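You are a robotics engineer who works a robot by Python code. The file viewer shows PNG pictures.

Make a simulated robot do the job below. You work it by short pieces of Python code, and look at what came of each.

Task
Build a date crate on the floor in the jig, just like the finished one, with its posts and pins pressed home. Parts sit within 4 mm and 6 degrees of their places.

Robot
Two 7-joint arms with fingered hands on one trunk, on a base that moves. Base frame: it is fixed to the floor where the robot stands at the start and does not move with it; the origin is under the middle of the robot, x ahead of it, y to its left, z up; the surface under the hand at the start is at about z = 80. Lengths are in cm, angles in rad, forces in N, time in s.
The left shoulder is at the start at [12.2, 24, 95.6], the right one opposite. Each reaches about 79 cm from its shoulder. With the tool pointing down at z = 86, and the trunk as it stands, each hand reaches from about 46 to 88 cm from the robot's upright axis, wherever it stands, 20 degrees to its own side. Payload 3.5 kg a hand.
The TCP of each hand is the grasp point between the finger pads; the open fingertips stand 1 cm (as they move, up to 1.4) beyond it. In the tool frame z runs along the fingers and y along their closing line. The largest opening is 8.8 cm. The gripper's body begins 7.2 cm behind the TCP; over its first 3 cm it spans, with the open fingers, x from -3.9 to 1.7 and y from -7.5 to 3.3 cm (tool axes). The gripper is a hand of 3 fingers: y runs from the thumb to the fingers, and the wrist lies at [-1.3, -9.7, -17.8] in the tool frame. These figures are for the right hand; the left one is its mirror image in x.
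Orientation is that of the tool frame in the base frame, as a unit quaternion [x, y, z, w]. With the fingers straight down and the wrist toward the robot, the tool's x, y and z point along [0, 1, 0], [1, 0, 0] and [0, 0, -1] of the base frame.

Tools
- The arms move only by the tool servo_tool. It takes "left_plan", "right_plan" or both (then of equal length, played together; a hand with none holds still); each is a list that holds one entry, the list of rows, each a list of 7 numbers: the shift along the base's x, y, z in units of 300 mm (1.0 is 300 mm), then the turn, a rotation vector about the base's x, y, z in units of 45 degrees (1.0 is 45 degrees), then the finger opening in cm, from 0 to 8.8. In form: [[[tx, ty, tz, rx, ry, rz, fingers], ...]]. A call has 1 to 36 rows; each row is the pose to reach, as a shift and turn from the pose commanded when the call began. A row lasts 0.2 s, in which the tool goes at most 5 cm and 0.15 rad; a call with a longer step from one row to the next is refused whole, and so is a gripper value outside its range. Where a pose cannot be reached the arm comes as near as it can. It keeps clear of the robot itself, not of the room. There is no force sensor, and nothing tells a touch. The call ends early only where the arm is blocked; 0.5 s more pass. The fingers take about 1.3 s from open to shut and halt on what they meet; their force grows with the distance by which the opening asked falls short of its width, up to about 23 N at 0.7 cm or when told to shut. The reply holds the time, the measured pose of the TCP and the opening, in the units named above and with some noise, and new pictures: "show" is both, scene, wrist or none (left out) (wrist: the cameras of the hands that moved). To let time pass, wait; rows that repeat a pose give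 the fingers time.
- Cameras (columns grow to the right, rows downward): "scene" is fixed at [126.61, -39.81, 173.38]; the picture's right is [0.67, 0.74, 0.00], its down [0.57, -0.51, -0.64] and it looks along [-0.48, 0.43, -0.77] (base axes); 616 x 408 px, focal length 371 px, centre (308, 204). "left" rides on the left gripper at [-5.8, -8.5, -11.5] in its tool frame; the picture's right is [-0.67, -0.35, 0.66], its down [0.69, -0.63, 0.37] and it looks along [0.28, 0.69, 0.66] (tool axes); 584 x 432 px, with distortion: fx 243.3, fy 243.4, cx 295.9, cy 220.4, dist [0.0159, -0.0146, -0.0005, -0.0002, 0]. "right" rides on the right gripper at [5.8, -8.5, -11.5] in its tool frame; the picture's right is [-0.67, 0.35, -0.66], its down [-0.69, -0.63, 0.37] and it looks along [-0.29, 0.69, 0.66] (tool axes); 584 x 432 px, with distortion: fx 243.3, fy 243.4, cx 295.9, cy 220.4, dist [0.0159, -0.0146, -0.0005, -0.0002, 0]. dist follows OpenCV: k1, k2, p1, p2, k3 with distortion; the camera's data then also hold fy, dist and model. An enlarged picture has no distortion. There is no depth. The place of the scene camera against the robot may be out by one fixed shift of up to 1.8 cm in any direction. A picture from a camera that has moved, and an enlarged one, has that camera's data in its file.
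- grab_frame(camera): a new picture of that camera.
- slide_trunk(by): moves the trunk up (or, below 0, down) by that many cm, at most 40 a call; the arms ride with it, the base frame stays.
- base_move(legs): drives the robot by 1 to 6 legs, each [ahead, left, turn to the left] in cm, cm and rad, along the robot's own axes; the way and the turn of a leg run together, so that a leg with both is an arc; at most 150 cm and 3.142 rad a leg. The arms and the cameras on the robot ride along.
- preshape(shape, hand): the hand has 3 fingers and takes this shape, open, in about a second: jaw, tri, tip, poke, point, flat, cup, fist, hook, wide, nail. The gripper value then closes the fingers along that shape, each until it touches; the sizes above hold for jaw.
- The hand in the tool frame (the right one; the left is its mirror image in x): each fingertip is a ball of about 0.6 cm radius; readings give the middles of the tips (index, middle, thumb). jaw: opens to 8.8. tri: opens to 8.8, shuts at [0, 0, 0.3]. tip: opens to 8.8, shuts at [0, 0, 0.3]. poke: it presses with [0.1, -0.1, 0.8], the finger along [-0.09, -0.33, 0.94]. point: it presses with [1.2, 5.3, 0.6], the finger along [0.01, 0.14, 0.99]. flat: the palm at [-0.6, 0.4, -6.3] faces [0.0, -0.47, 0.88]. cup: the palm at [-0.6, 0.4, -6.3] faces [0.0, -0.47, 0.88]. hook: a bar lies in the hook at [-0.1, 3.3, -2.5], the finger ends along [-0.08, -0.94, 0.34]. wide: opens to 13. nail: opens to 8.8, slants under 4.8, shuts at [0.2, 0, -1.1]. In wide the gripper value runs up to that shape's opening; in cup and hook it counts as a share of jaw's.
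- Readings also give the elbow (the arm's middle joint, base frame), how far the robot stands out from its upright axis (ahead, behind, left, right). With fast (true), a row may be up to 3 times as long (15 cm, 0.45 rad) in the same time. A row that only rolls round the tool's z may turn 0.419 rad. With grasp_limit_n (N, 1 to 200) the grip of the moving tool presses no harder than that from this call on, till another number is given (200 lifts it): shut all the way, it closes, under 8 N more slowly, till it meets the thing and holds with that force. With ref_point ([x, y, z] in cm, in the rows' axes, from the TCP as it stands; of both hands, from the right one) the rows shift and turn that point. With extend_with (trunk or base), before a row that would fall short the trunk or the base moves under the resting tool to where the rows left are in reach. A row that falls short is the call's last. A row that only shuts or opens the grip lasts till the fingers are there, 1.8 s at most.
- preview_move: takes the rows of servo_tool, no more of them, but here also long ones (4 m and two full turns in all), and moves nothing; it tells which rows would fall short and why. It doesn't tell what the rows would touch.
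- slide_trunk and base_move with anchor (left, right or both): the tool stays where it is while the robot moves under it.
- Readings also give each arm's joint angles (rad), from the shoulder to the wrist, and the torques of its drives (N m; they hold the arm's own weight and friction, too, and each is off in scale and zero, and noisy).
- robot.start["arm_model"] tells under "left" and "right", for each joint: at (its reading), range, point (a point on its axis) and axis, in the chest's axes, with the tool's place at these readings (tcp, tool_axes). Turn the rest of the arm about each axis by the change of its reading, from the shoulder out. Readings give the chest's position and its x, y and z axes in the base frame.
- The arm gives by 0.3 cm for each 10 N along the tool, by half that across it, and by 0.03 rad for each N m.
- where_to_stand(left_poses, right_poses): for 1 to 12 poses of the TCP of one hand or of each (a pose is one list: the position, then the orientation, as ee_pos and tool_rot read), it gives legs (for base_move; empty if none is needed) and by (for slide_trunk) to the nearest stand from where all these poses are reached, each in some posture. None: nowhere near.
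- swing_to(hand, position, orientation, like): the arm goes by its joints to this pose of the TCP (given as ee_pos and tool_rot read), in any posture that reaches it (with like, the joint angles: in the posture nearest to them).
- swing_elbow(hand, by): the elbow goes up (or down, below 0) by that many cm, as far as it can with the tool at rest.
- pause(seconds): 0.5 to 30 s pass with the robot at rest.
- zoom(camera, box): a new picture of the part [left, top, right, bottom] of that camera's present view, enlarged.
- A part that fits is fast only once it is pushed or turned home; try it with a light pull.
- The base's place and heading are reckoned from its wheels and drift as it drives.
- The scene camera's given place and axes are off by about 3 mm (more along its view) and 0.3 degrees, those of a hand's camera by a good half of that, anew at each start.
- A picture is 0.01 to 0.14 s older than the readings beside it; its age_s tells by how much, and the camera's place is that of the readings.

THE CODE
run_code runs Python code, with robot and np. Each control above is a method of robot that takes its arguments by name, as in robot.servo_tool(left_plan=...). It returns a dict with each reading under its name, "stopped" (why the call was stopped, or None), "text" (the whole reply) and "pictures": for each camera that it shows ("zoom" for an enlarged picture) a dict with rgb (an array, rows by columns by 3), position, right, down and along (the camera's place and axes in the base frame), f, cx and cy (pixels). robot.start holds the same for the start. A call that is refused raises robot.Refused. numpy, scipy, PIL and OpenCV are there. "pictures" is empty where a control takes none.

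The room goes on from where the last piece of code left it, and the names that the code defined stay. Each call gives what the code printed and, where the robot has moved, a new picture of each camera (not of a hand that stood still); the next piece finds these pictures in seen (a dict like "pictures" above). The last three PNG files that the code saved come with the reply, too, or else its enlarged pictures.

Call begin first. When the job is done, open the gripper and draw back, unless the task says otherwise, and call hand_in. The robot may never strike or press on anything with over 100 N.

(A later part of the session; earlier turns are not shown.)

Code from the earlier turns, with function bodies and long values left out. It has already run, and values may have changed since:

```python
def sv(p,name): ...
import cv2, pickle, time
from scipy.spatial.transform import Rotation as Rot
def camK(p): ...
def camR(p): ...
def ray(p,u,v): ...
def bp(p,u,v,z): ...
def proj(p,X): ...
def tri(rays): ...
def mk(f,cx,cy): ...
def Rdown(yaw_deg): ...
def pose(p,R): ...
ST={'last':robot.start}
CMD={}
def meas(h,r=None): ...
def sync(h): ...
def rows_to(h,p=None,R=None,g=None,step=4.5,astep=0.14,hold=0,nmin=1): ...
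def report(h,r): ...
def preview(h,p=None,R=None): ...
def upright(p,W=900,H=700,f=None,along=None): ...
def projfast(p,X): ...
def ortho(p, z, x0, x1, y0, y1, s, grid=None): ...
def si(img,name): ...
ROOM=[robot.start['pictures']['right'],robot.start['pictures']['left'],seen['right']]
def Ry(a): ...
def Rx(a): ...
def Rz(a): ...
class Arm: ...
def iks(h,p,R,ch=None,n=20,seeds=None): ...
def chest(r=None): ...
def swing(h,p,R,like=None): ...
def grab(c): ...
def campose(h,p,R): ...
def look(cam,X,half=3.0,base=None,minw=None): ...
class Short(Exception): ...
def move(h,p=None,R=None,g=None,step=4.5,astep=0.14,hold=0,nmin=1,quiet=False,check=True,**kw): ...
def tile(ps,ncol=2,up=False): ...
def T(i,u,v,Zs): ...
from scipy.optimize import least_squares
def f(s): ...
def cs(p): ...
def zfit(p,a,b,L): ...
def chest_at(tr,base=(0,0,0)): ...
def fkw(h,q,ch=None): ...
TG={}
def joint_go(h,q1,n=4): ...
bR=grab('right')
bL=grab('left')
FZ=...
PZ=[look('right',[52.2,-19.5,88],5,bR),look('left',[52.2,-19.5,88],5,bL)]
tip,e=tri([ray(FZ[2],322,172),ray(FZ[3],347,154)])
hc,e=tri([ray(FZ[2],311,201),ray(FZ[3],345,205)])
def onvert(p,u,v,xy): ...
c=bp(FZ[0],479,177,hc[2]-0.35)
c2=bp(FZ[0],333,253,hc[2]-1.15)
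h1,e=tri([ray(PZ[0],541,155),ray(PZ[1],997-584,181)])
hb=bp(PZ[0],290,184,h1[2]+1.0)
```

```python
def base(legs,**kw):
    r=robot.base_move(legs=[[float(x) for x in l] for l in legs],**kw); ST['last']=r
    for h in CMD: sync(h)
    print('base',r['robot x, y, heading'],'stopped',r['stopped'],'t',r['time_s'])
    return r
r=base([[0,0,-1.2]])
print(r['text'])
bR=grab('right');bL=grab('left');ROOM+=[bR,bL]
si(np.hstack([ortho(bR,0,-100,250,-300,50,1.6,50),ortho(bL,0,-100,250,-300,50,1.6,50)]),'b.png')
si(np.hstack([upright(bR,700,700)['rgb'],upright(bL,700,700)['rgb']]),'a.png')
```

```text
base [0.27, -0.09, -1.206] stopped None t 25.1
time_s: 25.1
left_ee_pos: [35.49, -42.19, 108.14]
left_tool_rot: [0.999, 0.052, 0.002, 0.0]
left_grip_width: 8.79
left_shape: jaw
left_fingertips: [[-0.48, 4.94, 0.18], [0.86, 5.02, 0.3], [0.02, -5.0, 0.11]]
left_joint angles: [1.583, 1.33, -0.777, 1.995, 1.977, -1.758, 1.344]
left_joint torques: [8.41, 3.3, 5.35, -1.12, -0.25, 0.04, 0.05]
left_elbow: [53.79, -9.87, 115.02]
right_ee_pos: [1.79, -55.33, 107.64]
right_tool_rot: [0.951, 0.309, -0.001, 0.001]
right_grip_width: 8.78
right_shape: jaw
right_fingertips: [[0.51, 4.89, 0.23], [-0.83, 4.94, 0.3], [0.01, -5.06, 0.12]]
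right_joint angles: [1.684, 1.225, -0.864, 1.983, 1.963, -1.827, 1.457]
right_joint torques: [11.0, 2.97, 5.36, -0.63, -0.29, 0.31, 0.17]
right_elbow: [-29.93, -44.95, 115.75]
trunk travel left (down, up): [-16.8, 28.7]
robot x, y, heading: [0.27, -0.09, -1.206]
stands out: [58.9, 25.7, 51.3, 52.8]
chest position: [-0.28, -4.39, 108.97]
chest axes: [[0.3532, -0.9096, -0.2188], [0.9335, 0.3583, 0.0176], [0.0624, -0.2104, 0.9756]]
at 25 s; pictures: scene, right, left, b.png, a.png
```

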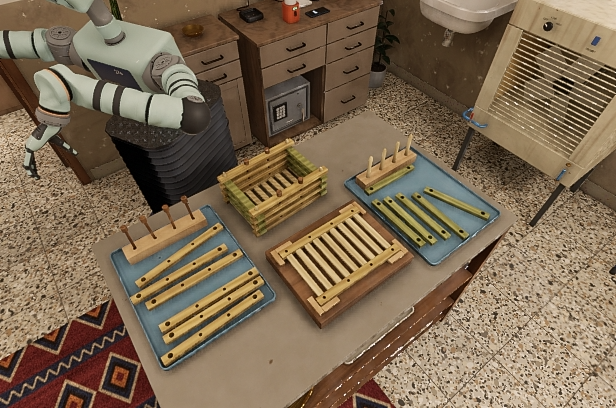

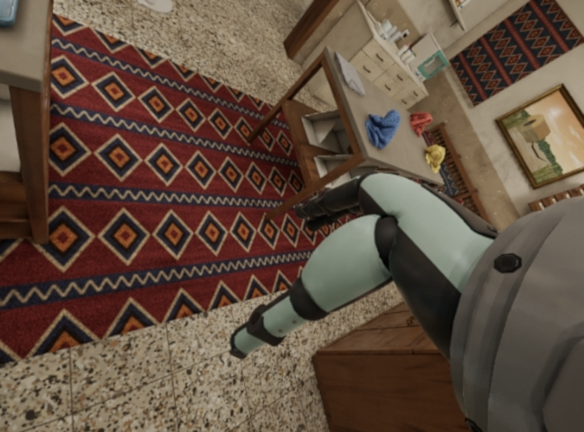

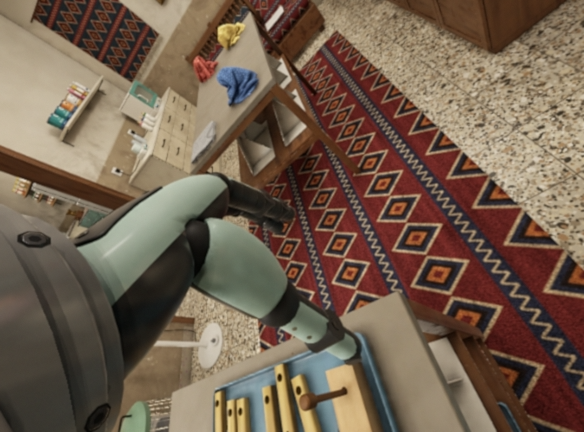

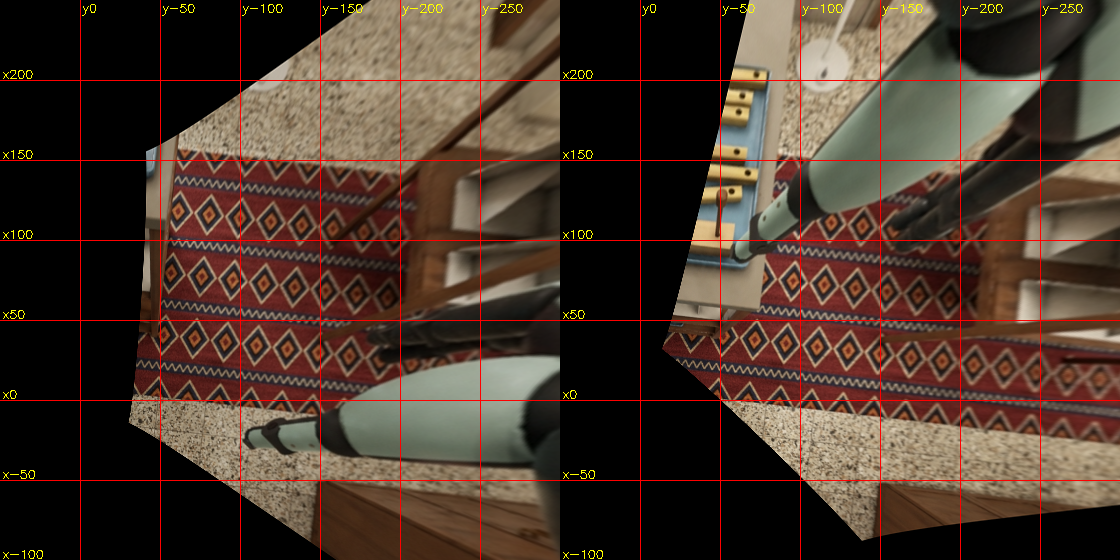

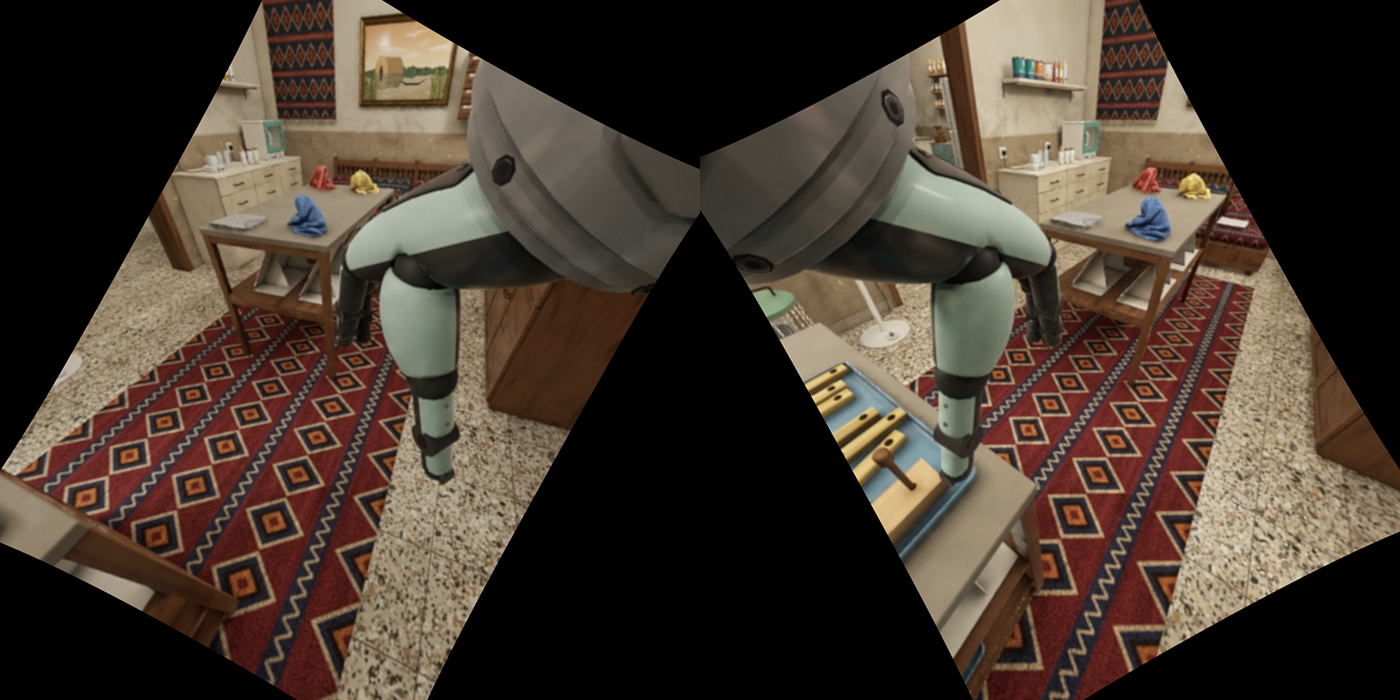

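```python
def bpose(): return np.array(ST['last']['robot x, y, heading'],float)
def wrap(a): return (a+np.pi)%(2*np.pi)-np.pi
def goto(x,y,hd=None,first='move',**kw):
    b=bpose(); t=0 if hd is None else wrap(np.radians(hd)-b[2]); legs=[]
    h=b[2]+(t if first=='turn' else 0)
    d=np.array([x,y])-b[:2]; a=d@[np.cos(h),np.sin(h)]; l=d@[-np.sin(h),np.cos(h)]
    if np.hypot(a,l)>0.5: legs.append([a,l,0])
    if abs(t)>0.01: legs.insert(0 if first=='turn' else len(legs),[0,0,t])
    if legs: return base(legs,**kw)
r=goto(-4,-92.5,-5.5,first='turn')
bR=grab('right');bL=grab('left')
si(np.hstack([ortho(bR,0,-50,300,-250,50,1.6,50),ortho(bL,0,-50,300,-250,50,1.6,50)]),'b.png')
si(np.hstack([upright(bR,700,700)['rgb'],upright(bL,700,700)['rgb']]),'a.png')
```

```text
base [-3.24, -92.83, -0.085] stopped None t 32.9
at 33 s; pictures: scene, right, left, b.png, a.png
```

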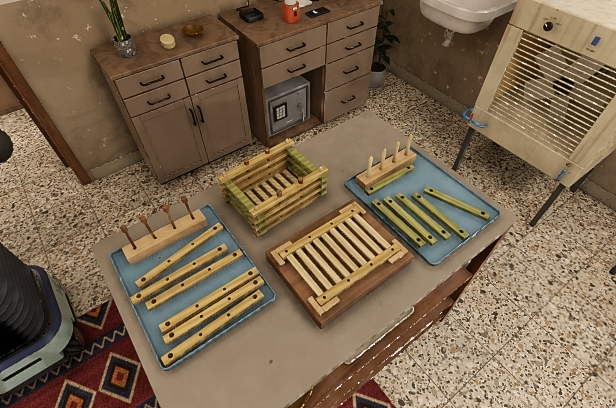

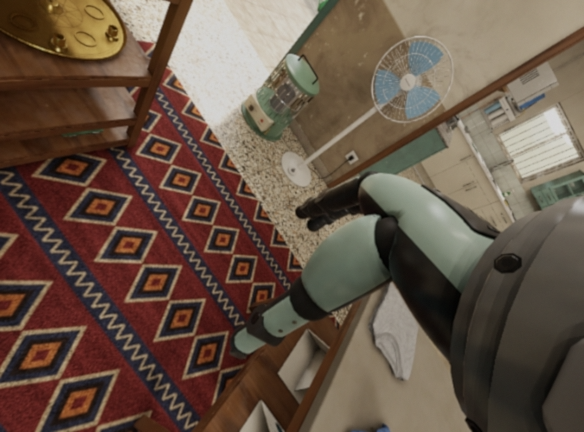

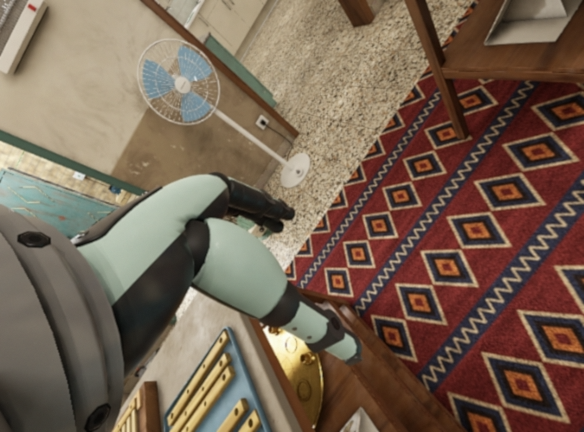

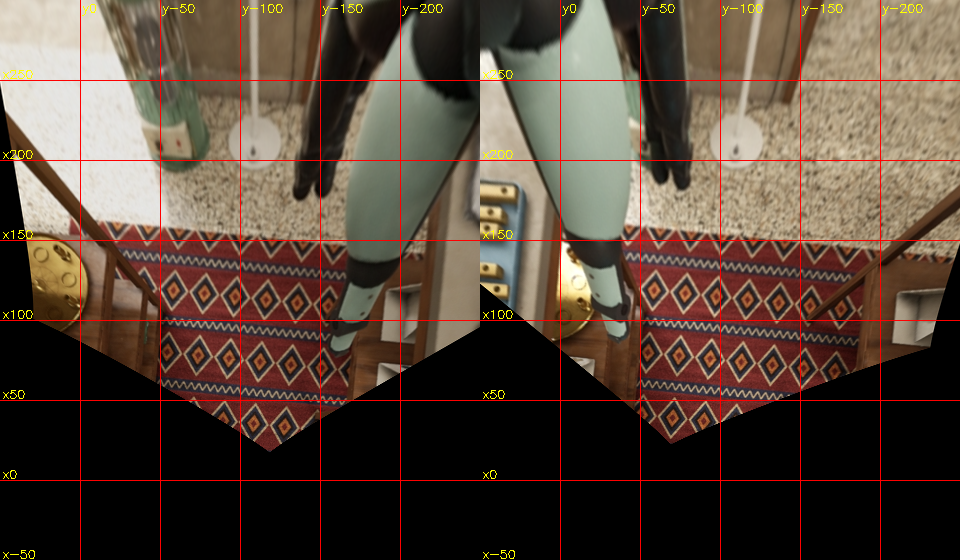

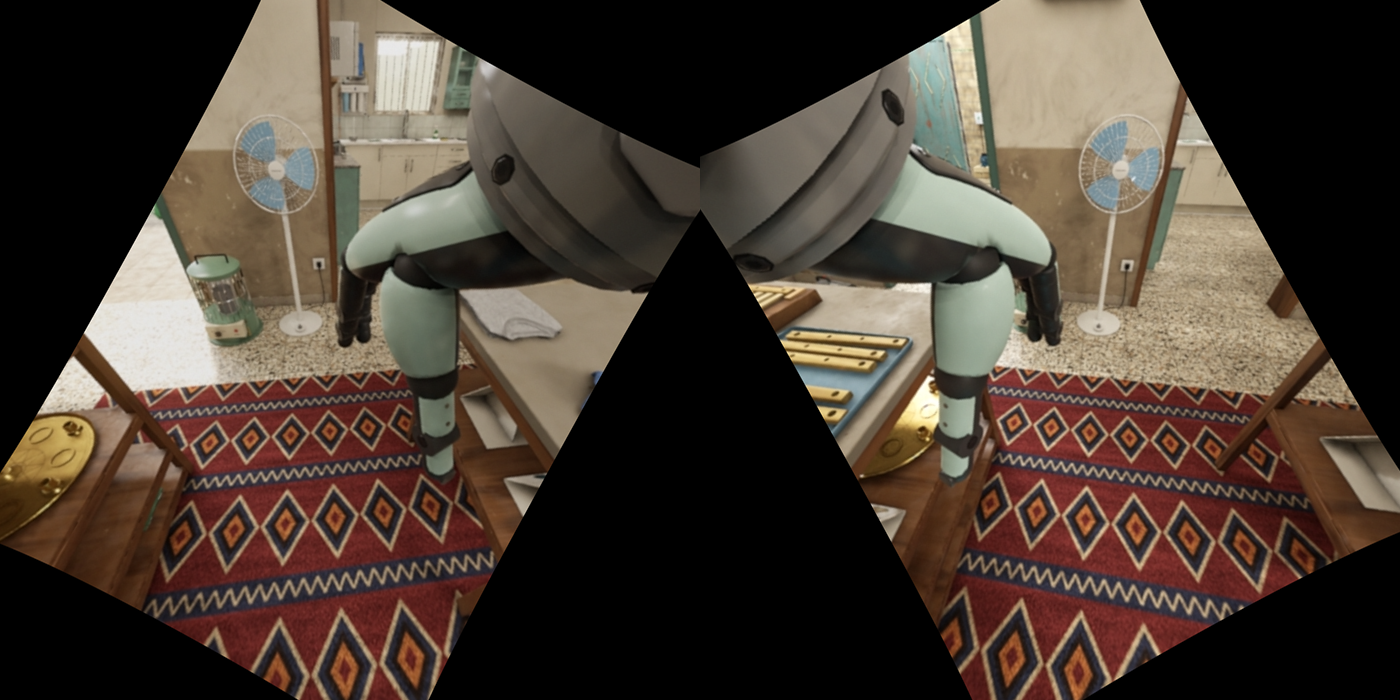

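```python
r=goto(92,-101,84.5)
if not r['stopped']: r=goto(142,-95)
bR=grab('right');bL=grab('left')
si(np.hstack([ortho(bR,0,50,300,-150,150,1.6,50),ortho(bL,0,50,300,-150,150,1.6,50)]),'b.png')
si(np.hstack([upright(bR,700,700)['rgb'],upright(bL,700,700)['rgb']]),'a.png')
print(r['stands out'])
```

```text
base [90.93, -99.97, 1.523] stopped None t 41.8
base [142.19, -95.36, 1.523] stopped None t 45.4
[58.8, 24.3, 51.3, 52.8]
at 45 s; pictures: scene, right, left, b.png, a.png
```

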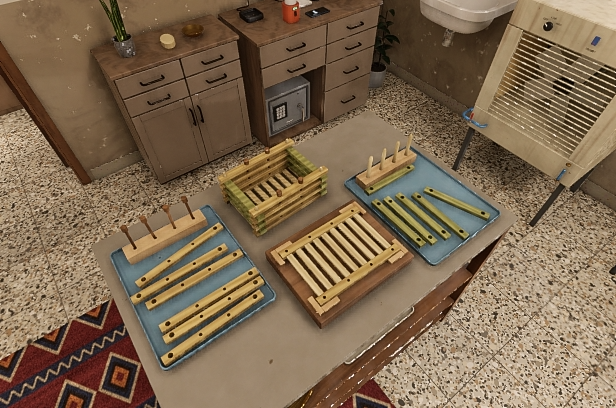

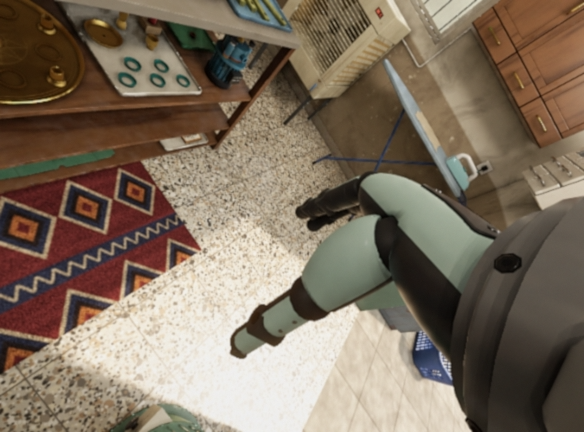

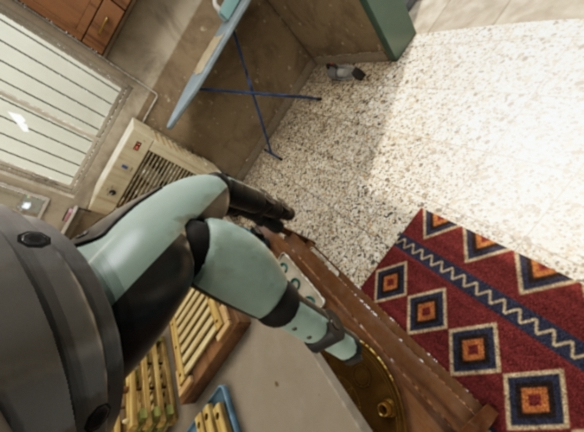

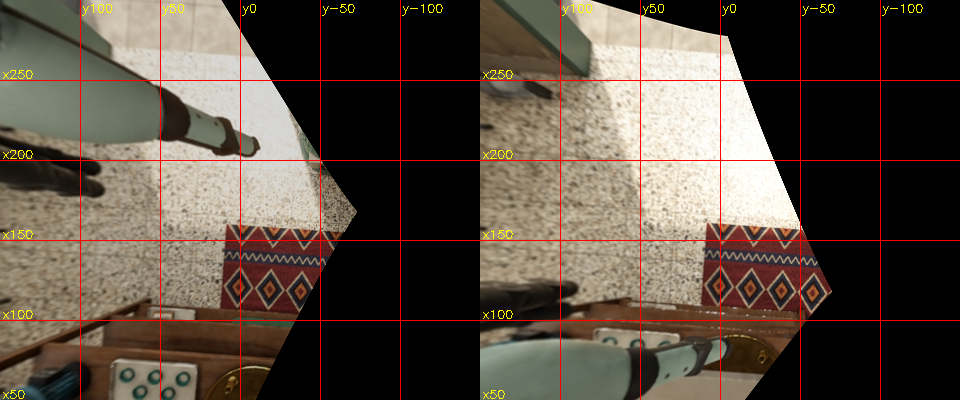

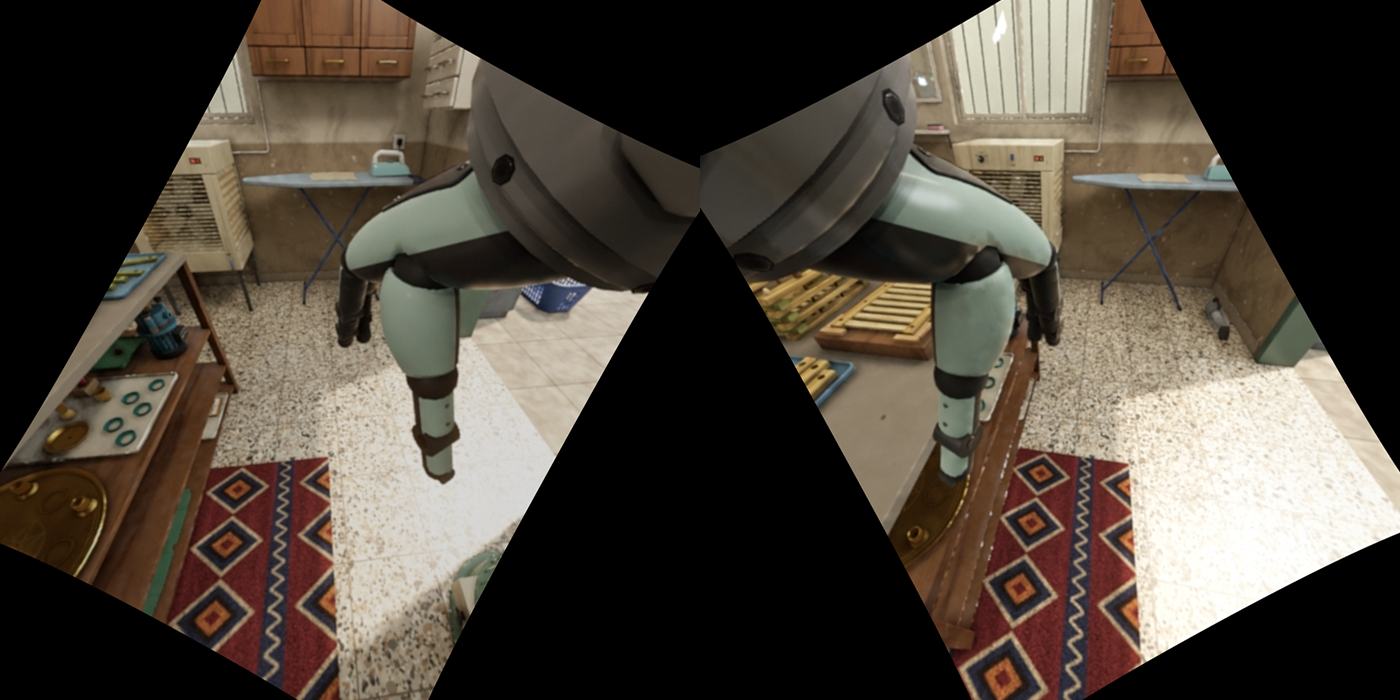

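```python
r=goto(153,0,174.5)
print(r['text'])
```

```text
base [153.43, 1.32, 3.07] stopped None t 54.6
time_s: 54.6
left_ee_pos: [100.47, -12.83, 108.19]
left_tool_rot: [-0.581, 0.814, -0.003, -0.003]
left_grip_width: 8.79
left_shape: jaw
left_fingertips: [[-0.48, 4.94, 0.18], [0.86, 5.02, 0.3], [0.02, -5.0, 0.11]]
left_joint angles: [1.609, 1.288, -0.805, 1.972, 1.969, -1.784, 1.365]
left_joint torques: [8.03, 3.34, 5.45, -1.27, -0.28, 0.09, -0.01]
left_elbow: [120.54, -42.02, 114.99]
right_ee_pos: [102.84, 23.19, 107.81]
right_tool_rot: [0.772, -0.636, -0.005, 0.0]
right_grip_width: 8.78
right_shape: jaw
right_fingertips: [[0.51, 4.89, 0.23], [-0.83, 4.94, 0.3], [0.01, -5.06, 0.12]]
right_joint angles: [1.651, 1.244, -0.848, 1.97, 1.951, -1.801, 1.41]
right_joint torques: [11.13, 2.44, 5.07, -1.07, -0.36, 0.25, 0.17]
right_elbow: [125.55, 47.86, 115.1]
trunk travel left (down, up): [-16.8, 28.7]
robot x, y, heading: [153.43, 1.32, 3.07]
stands out: [58.4, 24.4, 51.4, 52.4]
chest position: [150.36, 2.55, 108.93]
chest axes: [[-0.9754, 0.0672, -0.2101], [-0.0707, -0.9975, 0.0089], [-0.209, 0.0235, 0.9776]]
at 55 s; pictures: scene, right, left
```

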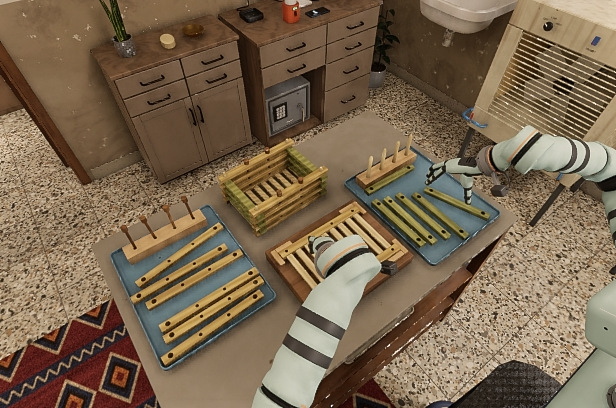

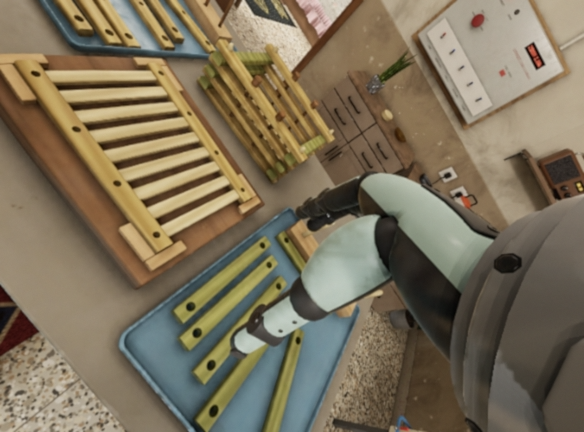

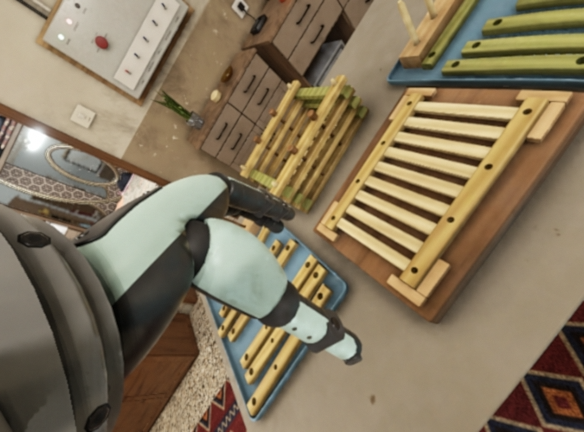

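```python
from scipy import ndimage as ndi
def rect(p,c,half,s,Rp=None):
    # plane through c; picture axes: u along Rp[:,0], v along Rp[:,1]
    Rp=np.eye(3) if Rp is None else Rp
    n=int(2*half*s)+1; g=(np.arange(n)-(n-1)/2)/s
    u,v=np.meshgrid(g,g)
    X=np.array(c,float)+u.reshape(-1,1)*Rp[:,0]+v.reshape(-1,1)*Rp[:,1]
    uv=projfast(p,X).reshape(n,n,2).astype(np.float32)
    return cv2.remap(p['rgb'],uv[...,0],uv[...,1],cv2.INTER_CUBIC,borderValue=(255,255,255)),g
def fitcircle(P,tol,r0=None,rt=0.3):
    best=None; rs=np.random.default_rng(1)
    for _ in range(200):
        Q=P[rs.choice(len(P),3,replace=False)]
        A=np.c_[2*Q,np.ones(3)]
        if abs(np.linalg.det(A))<1e-6: continue
        x=np.linalg.solve(A,(Q**2).sum(1)); r=np.sqrt(x[2]+x[0]**2+x[1]**2)
        if r0 and abs(r/r0-1)>rt: continue
        inl=np.abs(np.linalg.norm(P-x[:2],axis=1)-r)<tol
        if best is None or inl.sum()>best.sum(): best=inl
    if best is None: return None
    for _ in range(3):
        Q=P[best]; x=np.linalg.lstsq(np.c_[2*Q,np.ones(len(Q))],(Q**2).sum(1),rcond=None)[0]; r=np.sqrt(x[2]+x[0]**2+x[1]**2)
        best=np.abs(np.linalg.norm(P-x[:2],axis=1)-r)<tol
    return x[:2],r,best.mean()
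DBG=[]
def findhole(p,c,r0=0.6,search=1.0,Rp=None,sign=1,s=50):
    Rp_=np.eye(3) if Rp is None else Rp
    half=search+r0*1.7
    img,g=rect(p,c,half,s,Rp)
    G=sign*np.log(ndi.gaussian_filter(img[...,:2].astype(float).mean(2),1.0)+12)
    k=int(r0*1.35*s); yy,xx=np.mgrid[-k:k+1,-k:k+1]; rr=np.hypot(xx,yy)/s/r0
    ker=((rr>1.08)&(rr<1.35))/((rr>1.08)&(rr<1.35)).sum()-((rr<0.92)&(rr>0.3))/((rr<0.92)&(rr>0.3)).sum()
    sc=cv2.filter2D(G,-1,ker); U,V=np.meshgrid(g,g); sc[np.hypot(U,V)>search]=-9
    j,i=np.unravel_index(sc.argmax(),sc.shape); cen=np.array([i,j],float); r=r0*s; q=0
    for it,(lo,hi) in enumerate([(0.65,1.35),(0.85,1.15)]):
        th=np.linspace(0,2*np.pi,90,endpoint=False); rad=np.arange(lo*r,hi*r,0.25)
        pr=ndi.map_coordinates(G,[cen[1]+np.sin(th)[:,None]*rad,cen[0]+np.cos(th)[:,None]*rad],order=1,mode='nearest')
        pr=np.exp(sign*pr)*sign
        d=ndi.gaussian_filter1d(pr,3,axis=1,order=1); rb=rad[d.argmax(1)]
        P=cen+np.c_[np.cos(th),np.sin(th)]*rb[:,None]
        f=fitcircle(P,0.025*s,r0*s)
        if f is None: break
        cen,r,q=f
    dbg=img.copy(); cv2.circle(dbg,tuple(int(x*16) for x in cen),int(r*16),(0,255,255),1,cv2.LINE_AA,4); DBG.append(cv2.resize(dbg,(190,190),interpolation=cv2.INTER_AREA))
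    X=np.array(c,float)+(g[0]+cen[0]/s)*Rp_[:,0]+(g[0]+cen[1]/s)*Rp_[:,1]
    o=np.array(p['position'],float); d=(X-o)/np.linalg.norm(X-o)
    return dict(X=X,r=r/s,q=q,ray=(o,d),score=sc.max())
def dbg(name='dbg.png',n=6):
    if DBG: si(tile(DBG,min(n,len(DBG))),name)
    DBG.clear()
bR=grab('right');bL=grab('left')
JR=[(34,72),(77,128),(117,183),(157,234)]; JL=[(414,270),(451,220),(489,167),(528,112)]
for a,b in zip(JR,JL): print(tri([ray(bR,*a),ray(bL,*b)]))
```

```text
(array([96.936, -9.181, 85.811]), [0.02702935214803002, 0.027029352148007238])
(array([97.301, -1.206, 85.758]), [0.1627225757616383, 0.16272257576163873])
(array([97.805,  6.774, 85.737]), [0.08298007356159715, 0.08298007356158058])
(array([98.24 , 14.71 , 85.828]), [0.13070074518511202, 0.13070074518512448])
at 55 s; pictures: none, as the robot has not moved
```

```python
def jigmodel(c,ang,z):
    # local: u toward the far (+x) rail, v along the rails
    L=np.array([[8.5,-12],[8.5,-4],[8.5,4],[8.5,12],[-8.5,-12],[-8.5,-4],[-8.5,4],[-8.5,12]])
    a=np.radians(ang); M=np.array([[np.cos(a),-np.sin(a)],[np.sin(a),np.cos(a)]])
    return np.c_[L@M.T+c,np.full(8,z)]
JG=jigmodel(np.array([89.08,3.25]),-3.15,85.78)
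OBS=[]
for i,X in enumerate(JG):
    r0=0.58 if i in(0,3,4,7) else 0.42
    a=look('right',X,1.5,bR); b=look('left',X,1.5,bL)
    ha=findhole(a,X,r0);hb=findhole(b,X,r0)
    P,e=tri([ha['ray'],hb['ray']]); print(i,P,np.round(e,3),round(ha['r'],3),round(hb['r'],3),ha['q'],hb['q'])
dbg()
```

```text
0 [96.82  -9.172 85.545] [0.07 0.07] 0.454 0.458 1.0 1.0
1 [97.284 -1.165 85.624] [0.059 0.059] 0.435 0.438 1.0 1.0
2 [97.752  6.816 85.716] [0.05 0.05] 0.436 0.439 1.0 1.0
3 [98.221 14.746 85.811] [0.039 0.039] 0.455 0.46 1.0 1.0
4 [79.839 -8.254 85.603] [0.028 0.028] 0.453 0.453 1.0 1.0
5 [80.33  -0.255 85.672] [0.021 0.021] 0.434 0.434 1.0 1.0
6 [80.82   7.718 85.74 ] [0.003 0.003] 0.434 0.435 1.0 1.0
7 [81.323 15.65  85.827] [0.015 0.015] 0.452 0.455 1.0 1.0
at 55 s; pictures: dbg.png
```

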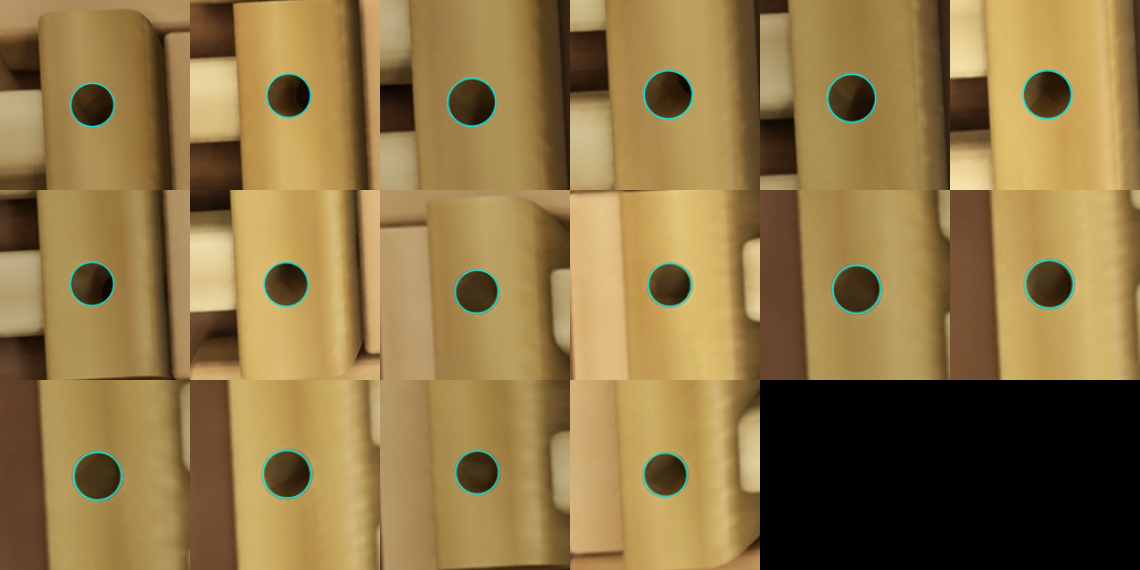

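```python
A=[]
for k in range(6):
    r=robot.grab_frame(camera='right'); p=r['pictures']['right']
    z=robot.zoom(camera='right',box=[60,100,160,174]); q=z['pictures']['zoom']
    print(p['position'],np.array(p['along'])*100,q['position'],np.array(q['along'])*100,r.get('right_ee_pos'),r.get('right_tool_rot'))
print(r.keys(),r['text'])
for k in range(6):
    r=robot.pause(seconds=0.5); print(r['right_ee_pos'],r['right_tool_rot'],r['right_joint angles'],r['chest position'],r['chest axes'][1])
```

```text
[112.4   19.12 119.1 ] [-74.26  15.01 -65.28] [112.4   19.12 119.1 ] [-74.26  15.01 -65.28] None None
[112.4   19.12 119.1 ] [-74.26  15.01 -65.28] [112.4   19.12 119.1 ] [-74.26  15.01 -65.28] None None
[112.4   19.12 119.1 ] [-74.26  15.01 -65.28] [112.4   19.12 119.1 ] [-74.26  15.01 -65.28] None None
[112.4   19.12 119.1 ] [-74.26  15.01 -65.28] [112.4   19.12 119.1 ] [-74.26  15.01 -65.28] None None
[112.4   19.12 119.1 ] [-74.26  15.01 -65.28] [112.4   19.12 119.1 ] [-74.26  15.01 -65.28] None None
[112.4   19.12 119.1 ] [-74.26  15.01 -65.28] [112.4   19.12 119.1 ] [-74.26  15.01 -65.28] None None
dict_keys(['stopped', 'text', 'taken', 'pictures']) taken
[102.82, 23.21, 107.79] [0.772, -0.636, -0.005, -0.001] [1.651, 1.244, -0.848, 1.97, 1.951, -1.801, 1.41] [150.34, 2.56, 108.93] [-0.0713, -0.9974, 0.009]
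[102.83, 23.23, 107.79] [0.772, -0.636, -0.005, -0.001] [1.651, 1.244, -0.848, 1.97, 1.951, -1.801, 1.41] [150.34, 2.57, 108.93] [-0.0714, -0.9974, 0.009]
[102.83, 23.23, 107.79] [0.772, -0.636, -0.005, -0.001] [1.651, 1.244, -0.848, 1.97, 1.951, -1.801, 1.41] [150.35, 2.57, 108.93] [-0.0714, -0.9974, 0.009]
[102.83, 23.23, 107.79] [0.772, -0.636, -0.005, -0.001] [1.651, 1.244, -0.848, 1.97, 1.951, -1.801, 1.41] [150.35, 2.57, 108.93] [-0.0714, -0.9974, 0.009]
[102.83, 23.22, 107.79] [0.772, -0.636, -0.005, -0.001] [1.651, 1.244, -0.848, 1.97, 1.951, -1.801, 1.41] [150.35, 2.57, 108.93] [-0.0714, -0.9974, 0.009]
[102.83, 23.22, 107.79] [0.772, -0.636, -0.005, -0.001] [1.651, 1.244, -0.848, 1.97, 1.951, -1.801, 1.41] [150.35, 2.57, 108.93] [-0.0714, -0.9974, 0.009]
at 58 s; pictures: scene, 113_zoom.png, 115_zoom.png, 117_zoom.png
```

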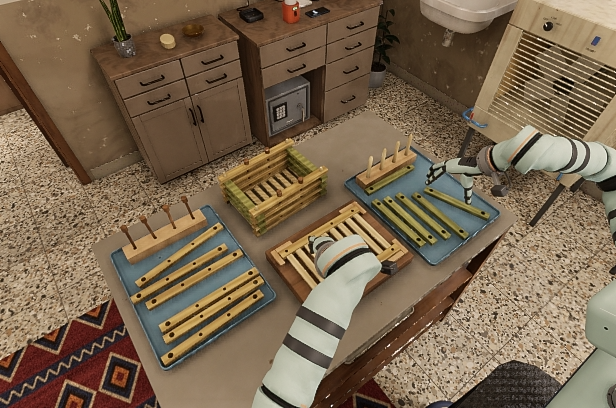

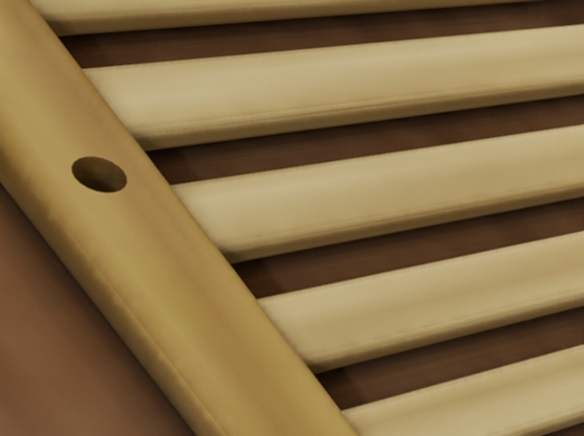

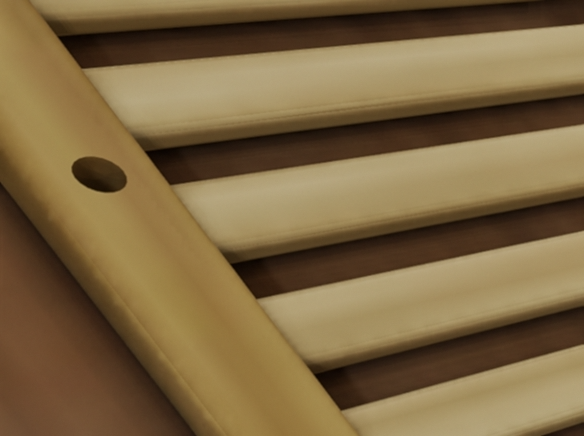

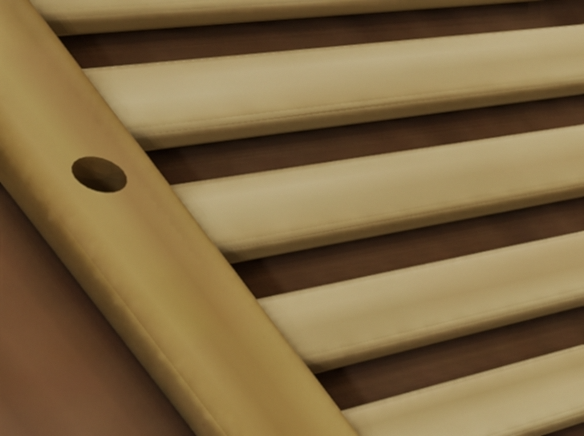

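```python
TF=np.array([89.05,3.26,176.55])
def W(a,l=None,z=None):
    if l is None: a,l,z=a
    t=np.radians(TF[2]); return np.array([TF[0]+a*np.cos(t)-l*np.sin(t),TF[1]+a*np.sin(t)+l*np.cos(t),z])
def Tb(X):
    t=np.radians(TF[2]); d=np.array(X[:2])-TF[:2]; return np.array([d[0]*np.cos(t)+d[1]*np.sin(t),-d[0]*np.sin(t)+d[1]*np.cos(t),X[2]])
def Rt(yaw,pitch=0,roll=0): return Rz(TF[2]+yaw)*Ry(-pitch)*Rx(roll)*Rdown(0)
ZJ=85.7
JH=np.array([[a,l,ZJ] for a in(-8.5,8.5) for l in(12,4,-4,-12)])
# hand mask from the bare pictures
def handpoly(h):
    P=np.array([[584,190],[490,225],[385,168],[360,172],[292,205],[300,232],[312,240],[292,280],[226,330],[228,362],[262,352],[335,312],[385,285],[445,362],[458,432],[584,432]],float)
    if h=='left': P[:,0]=590-P[:,0]; P[0,0]=0;P[-1,0]=0
    return P.astype(np.float32)
def visible(h,b,X,m=8):
    if (np.array(X)-b['position'])@b['along']<3: return False
    u,v=proj(b,X)[0]
    if h=='scene': return 3<u<613 and 3<v<405
    if not(14<u<570 and 14<v<418): return False
    return cv2.pointPolygonTest(handpoly(h),(float(u),float(v)),True)<-m
CAL=[]
def calshot(h):
    b=grab(h); n=0
    for i,X in enumerate(JH):
        Xw=W(X)
        if visible(h,b,Xw):
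            z=look(h,Xw,1.5,b); f=findhole(z,Xw,0.45,0.8)
            if f['q']>0.9 and abs(f['r']-0.445)<0.03:
                CAL.append(dict(h=h,i=i,k=ST['last']['time_s'],cam={k:v for k,v in z.items() if k!='rgb'},uv=proj(z,f['X'])[0],ee=meas(h))); n+=1
    DBG.clear(); print(h,'holes',n)
ST['last']=robot.pause(seconds=0.5)
calshot('right');calshot('left')
move('left',W(-10,32,110),Rt(-10))
for P,R in [((-8,-16,98),Rt(20)),((0,-18,98),Rt(55)),((3,-14,104),Rt(85)),((-14,-20,106),Rt(0,15)),((-2,-8,96),Rt(10)),((-5,-15,104),Rt(30,-12,10))]:
    try:
        r=move('right',W(P),R); ST['last']=robot.pause(seconds=0.5); print(r['right_joint angles']); calshot('right')
    except Short as e: print(e)
si(np.zeros((4,4,3),np.uint8),'n.png')
```

```text
right holes 8
left holes 8
left t=60.2 pos=[ 96.94 -29.37 110.1 ] err=[-0.166 -0.086  0.1  ] roterr=[ 0.002  0.004 -0.001] grip=8.79 stopped=None
right t=62.0 pos=[97.93 18.47 98.07] err=[-0.068 -0.28   0.07 ] roterr=[ 0.    -0.003 -0.002] grip=8.78 stopped=None
[1.48, 1.016, -0.906, 1.855, 1.637, -1.623, 1.269]
right holes 7
right t=64.0 pos=[90.03 21.04 98.05] err=[-0.103 -0.187  0.05 ] roterr=[-0.    -0.     0.005] grip=8.78 stopped=None
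[1.471, 0.827, -0.735, 1.232, 1.977, -1.566, 0.12]
right holes 8
right hand would fall short: row 4 (row 4: the arm is stretched; short by 0.5 cm and 0.035 rad; the last pose is in reach with the trunk moved by -5.0 cm; with extend_with the robot looks for a place from which the rows are in reach)
right fingertips at the last pose, as now bent (base frame): [[86.6, 12.3, 103.7], [85.2, 12.4, 103.6], [87.6, 22.2, 103.9]]
right t=66.5 pos=[104.36  22.03 105.81] err=[ 0.132 -0.351 -0.19 ] roterr=[-0.003  0.005 -0.004] grip=8.78 stopped=None
[1.618, 1.264, -0.908, 2.276, 1.623, -1.897, 1.946]
right holes 6
right t=68.4 pos=[91.45 10.98 95.88] err=[-0.078 -0.145 -0.12 ] roterr=[ 0.005 -0.007  0.   ] grip=8.78 stopped=None
[1.602, 0.684, -1.018, 1.496, 1.484, -1.672, 1.431]
right holes 6
right t=70.0 pos=[ 94.88  17.76 103.91] err=[-0.064 -0.172 -0.09 ] roterr=[-0.     0.003  0.001] grip=8.78 stopped=None
[1.655, 0.859, -0.846, 1.349, 2.098, -1.833, 0.953]
right holes 7
at 71 s; pictures: scene, right, left
```

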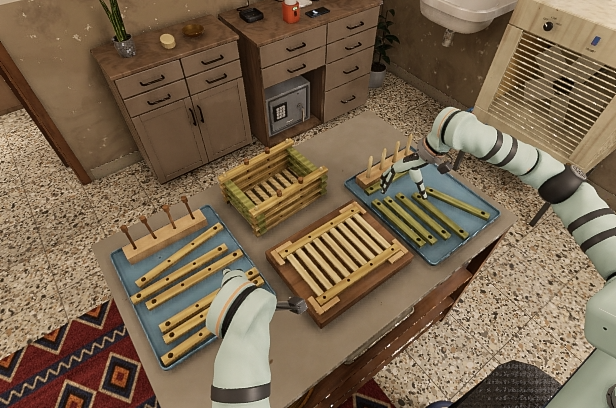

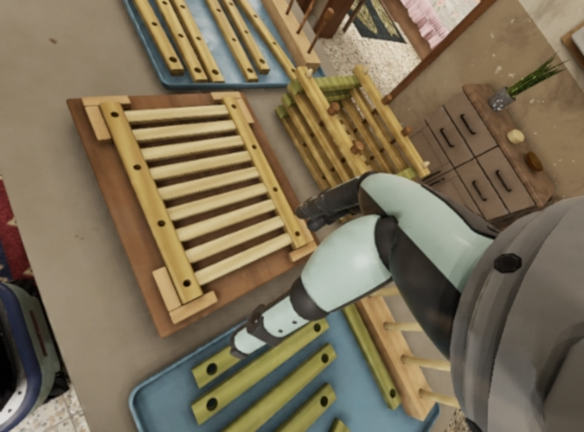

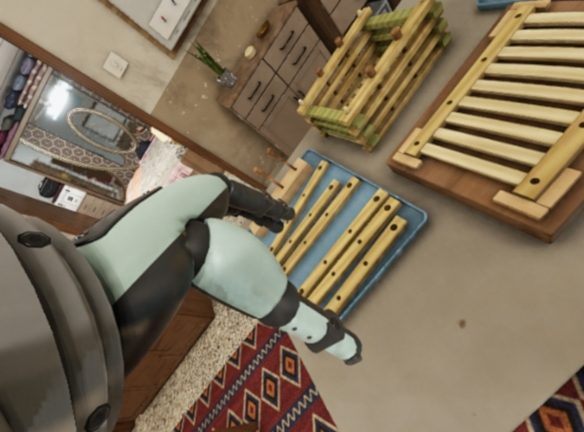

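```python
move('right',W(-10,-32,110),Rt(10))
for P,R in [((-8,16,98),Rt(-20)),((-1,18,98),Rt(-55)),((-14,20,106),Rt(0,15)),((-2,8,96),Rt(-10)),((-5,15,104),Rt(-30,-12,-10)),((-6,8,100),Rt(-80))]:
    try:
        r=move('left',W(P),R); ST['last']=robot.pause(seconds=0.5); calshot('left')
    except Short as e: print(e)
def fixcam(p,x):
    R=camR(p); R2=R@Rot.from_rotvec(x[3:]).as_matrix()
    return dict(p,position=np.array(p['position'])+R@x[:3],right=R2[:,0],down=R2[:,1],along=R2[:,2])
def jigpts(x):
    return Rot.from_rotvec([x[3],x[4],x[5]]).apply(np.array([W(X) for X in JH])-W(0,0,ZJ))+W(0,0,ZJ)+x[:3]
def resid(x,tilt=True):
    j=x[12:18].copy()
    if not tilt: j[3:5]=0
    P=jigpts(j); out=[]
    for c in CAL:
        p=fixcam(c['cam'],x[:6] if c['h']=='right' else x[6:12])
        o,d=ray(p,*c['uv']); e=(P[c['i']]-o); out.append(e-(e@d)*d)
    return np.concatenate(out)
for tilt in(False,True):
    s=least_squares(lambda x:np.r_[resid(x,tilt),x[:3]*0.05,x[6:9]*0.05,x[3:6]*3,x[9:12]*3],np.zeros(18))
    e=resid(s.x,tilt).reshape(-1,3); print(tilt,'rms',np.sqrt((e**2).sum(1).mean()),'before',np.sqrt((resid(np.zeros(18))**2).sum()/len(CAL)))
    print(np.round(s.x[:6],4).tolist(),np.round(s.x[6:12],4).tolist(),np.round(s.x[12:],4).tolist())
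    ks=[(c['h'],c['k']) for c in CAL]
    for k in sorted(set(ks)): 
        m=np.array([q==k for q in ks]); print(k,e[m].mean(0),e[m].std(0))
```

```text
right t=72.0 pos=[100.98  34.5  110.02] err=[ 0.022 -0.1    0.02 ] roterr=[-0.     0.006  0.002] grip=8.78 stopped=None
left t=73.4 pos=[ 96.04 -13.55  98.04] err=[-0.033 -0.358  0.04 ] roterr=[-0.004  0.007  0.001] grip=8.79 stopped=None
left holes 8
left t=75.3 pos=[ 88.87 -15.11  98.  ] err=[-0.095 -0.342  0.   ] roterr=[ 0.005  0.004 -0.004] grip=8.79 stopped=None
left holes 8
left t=77.8 pos=[101.59 -17.67 106.04] err=[-0.231 -0.124  0.04 ] roterr=[-0.001  0.012 -0.001] grip=8.79 stopped=None
left holes 6
left t=79.7 pos=[90.49 -5.16 95.96] err=[-0.075 -0.314 -0.04 ] roterr=[-0.004  0.002 -0.006] grip=8.79 stopped=None
left holes 6
left t=81.4 pos=[ 93.09 -12.33 104.03] err=[-0.048 -0.316  0.03 ] roterr=[ 0.008  0.006 -0.002] grip=8.79 stopped=None
left holes 7
left t=83.6 pos=[ 94.55  -5.45 100.01] err=[-0.008 -0.363  0.01 ] roterr=[ 0.004  0.006 -0.004] grip=8.79 stopped=None
left holes 5
False rms 0.08861426982014264 before 0.1708968303945465
[0.0113, -0.0202, -0.2004, -0.0038, -0.0032, -0.0031] [0.4483, 0.291, 0.2619, 0.0026, -0.0029, 0.0027] [0.1951, -0.0627, -0.3354, -0.0078, 0.0, 0.0046]
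('left', 58.2) [0.009 0.03  0.018] [0.017 0.037 0.017]
('left', 73.9) [ 0.039 -0.01  -0.034] [0.005 0.016 0.027]
('left', 75.8) [-0.01  -0.079 -0.069] [0.012 0.02  0.034]
('left', 78.3) [-0.011 -0.055 -0.006] [0.013 0.024 0.007]
('left', 80.2) [ 0.004 -0.023  0.   ] [0.004 0.013 0.007]
('left', 81.9) [-0.039  0.08   0.055] [0.005 0.024 0.023]
('left', 84.1) [0.024 0.08  0.06 ] [0.05  0.036 0.036]
('right', 58.2) [ 0.084  0.004 -0.057] [0.019 0.006 0.017]
('right', 62.5) [-0.007 -0.034  0.027] [0.017 0.009 0.024]
('right', 64.5) [-0.027  0.053 -0.027] [0.023 0.02  0.014]
('right', 67.0) [-0.021  0.076  0.001] [0.031 0.011 0.014]
('right', 68.9) [-0.02   0.022  0.007] [0.019 0.019 0.015]
('right', 70.5) [-0.039 -0.118  0.067] [0.006 0.012 0.031]
True rms 0.08718598159395502 before 0.1708968303945465
[-0.025, -0.025, -0.2096, -0.0038, -0.002, -0.0038] [0.4704, 0.3475, 0.2493, 0.0041, -0.0034, 0.0021] [0.2004, -0.0609, -0.3418, 0.0034, 0.0022, 0.0041]
('left', 58.2) [0.016 0.023 0.012] [0.016 0.037 0.02 ]
('left', 73.9) [ 0.037 -0.009 -0.032] [0.011 0.013 0.026]
('left', 75.8) [-0.012 -0.078 -0.068] [0.01  0.011 0.027]
('left', 78.3) [-0.006 -0.061 -0.011] [0.024 0.027 0.019]
('left', 80.2) [-0.007 -0.01   0.008] [0.009 0.012 0.01 ]
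('left', 81.9) [-0.038  0.078  0.055] [0.005 0.017 0.024]
('left', 84.1) [0.029 0.083 0.06 ] [0.052 0.031 0.037]
('right', 58.2) [ 0.086 -0.003 -0.055] [0.021 0.01  0.011]
('right', 62.5) [-0.009 -0.028  0.025] [0.02  0.014 0.024]
('right', 64.5) [-0.029  0.055 -0.031] [0.021 0.012 0.008]
('right', 67.0) [-0.024  0.063  0.01 ] [0.032 0.013 0.02 ]
('right', 68.9) [-0.021  0.03   0.009] [0.021 0.021 0.014]
('right', 70.5) [-0.036 -0.115  0.063] [0.008 0.02  0.027]
at 84 s; pictures: scene, right, left, 265_zoom.png, 266_zoom.png, 267_zoom.png
```

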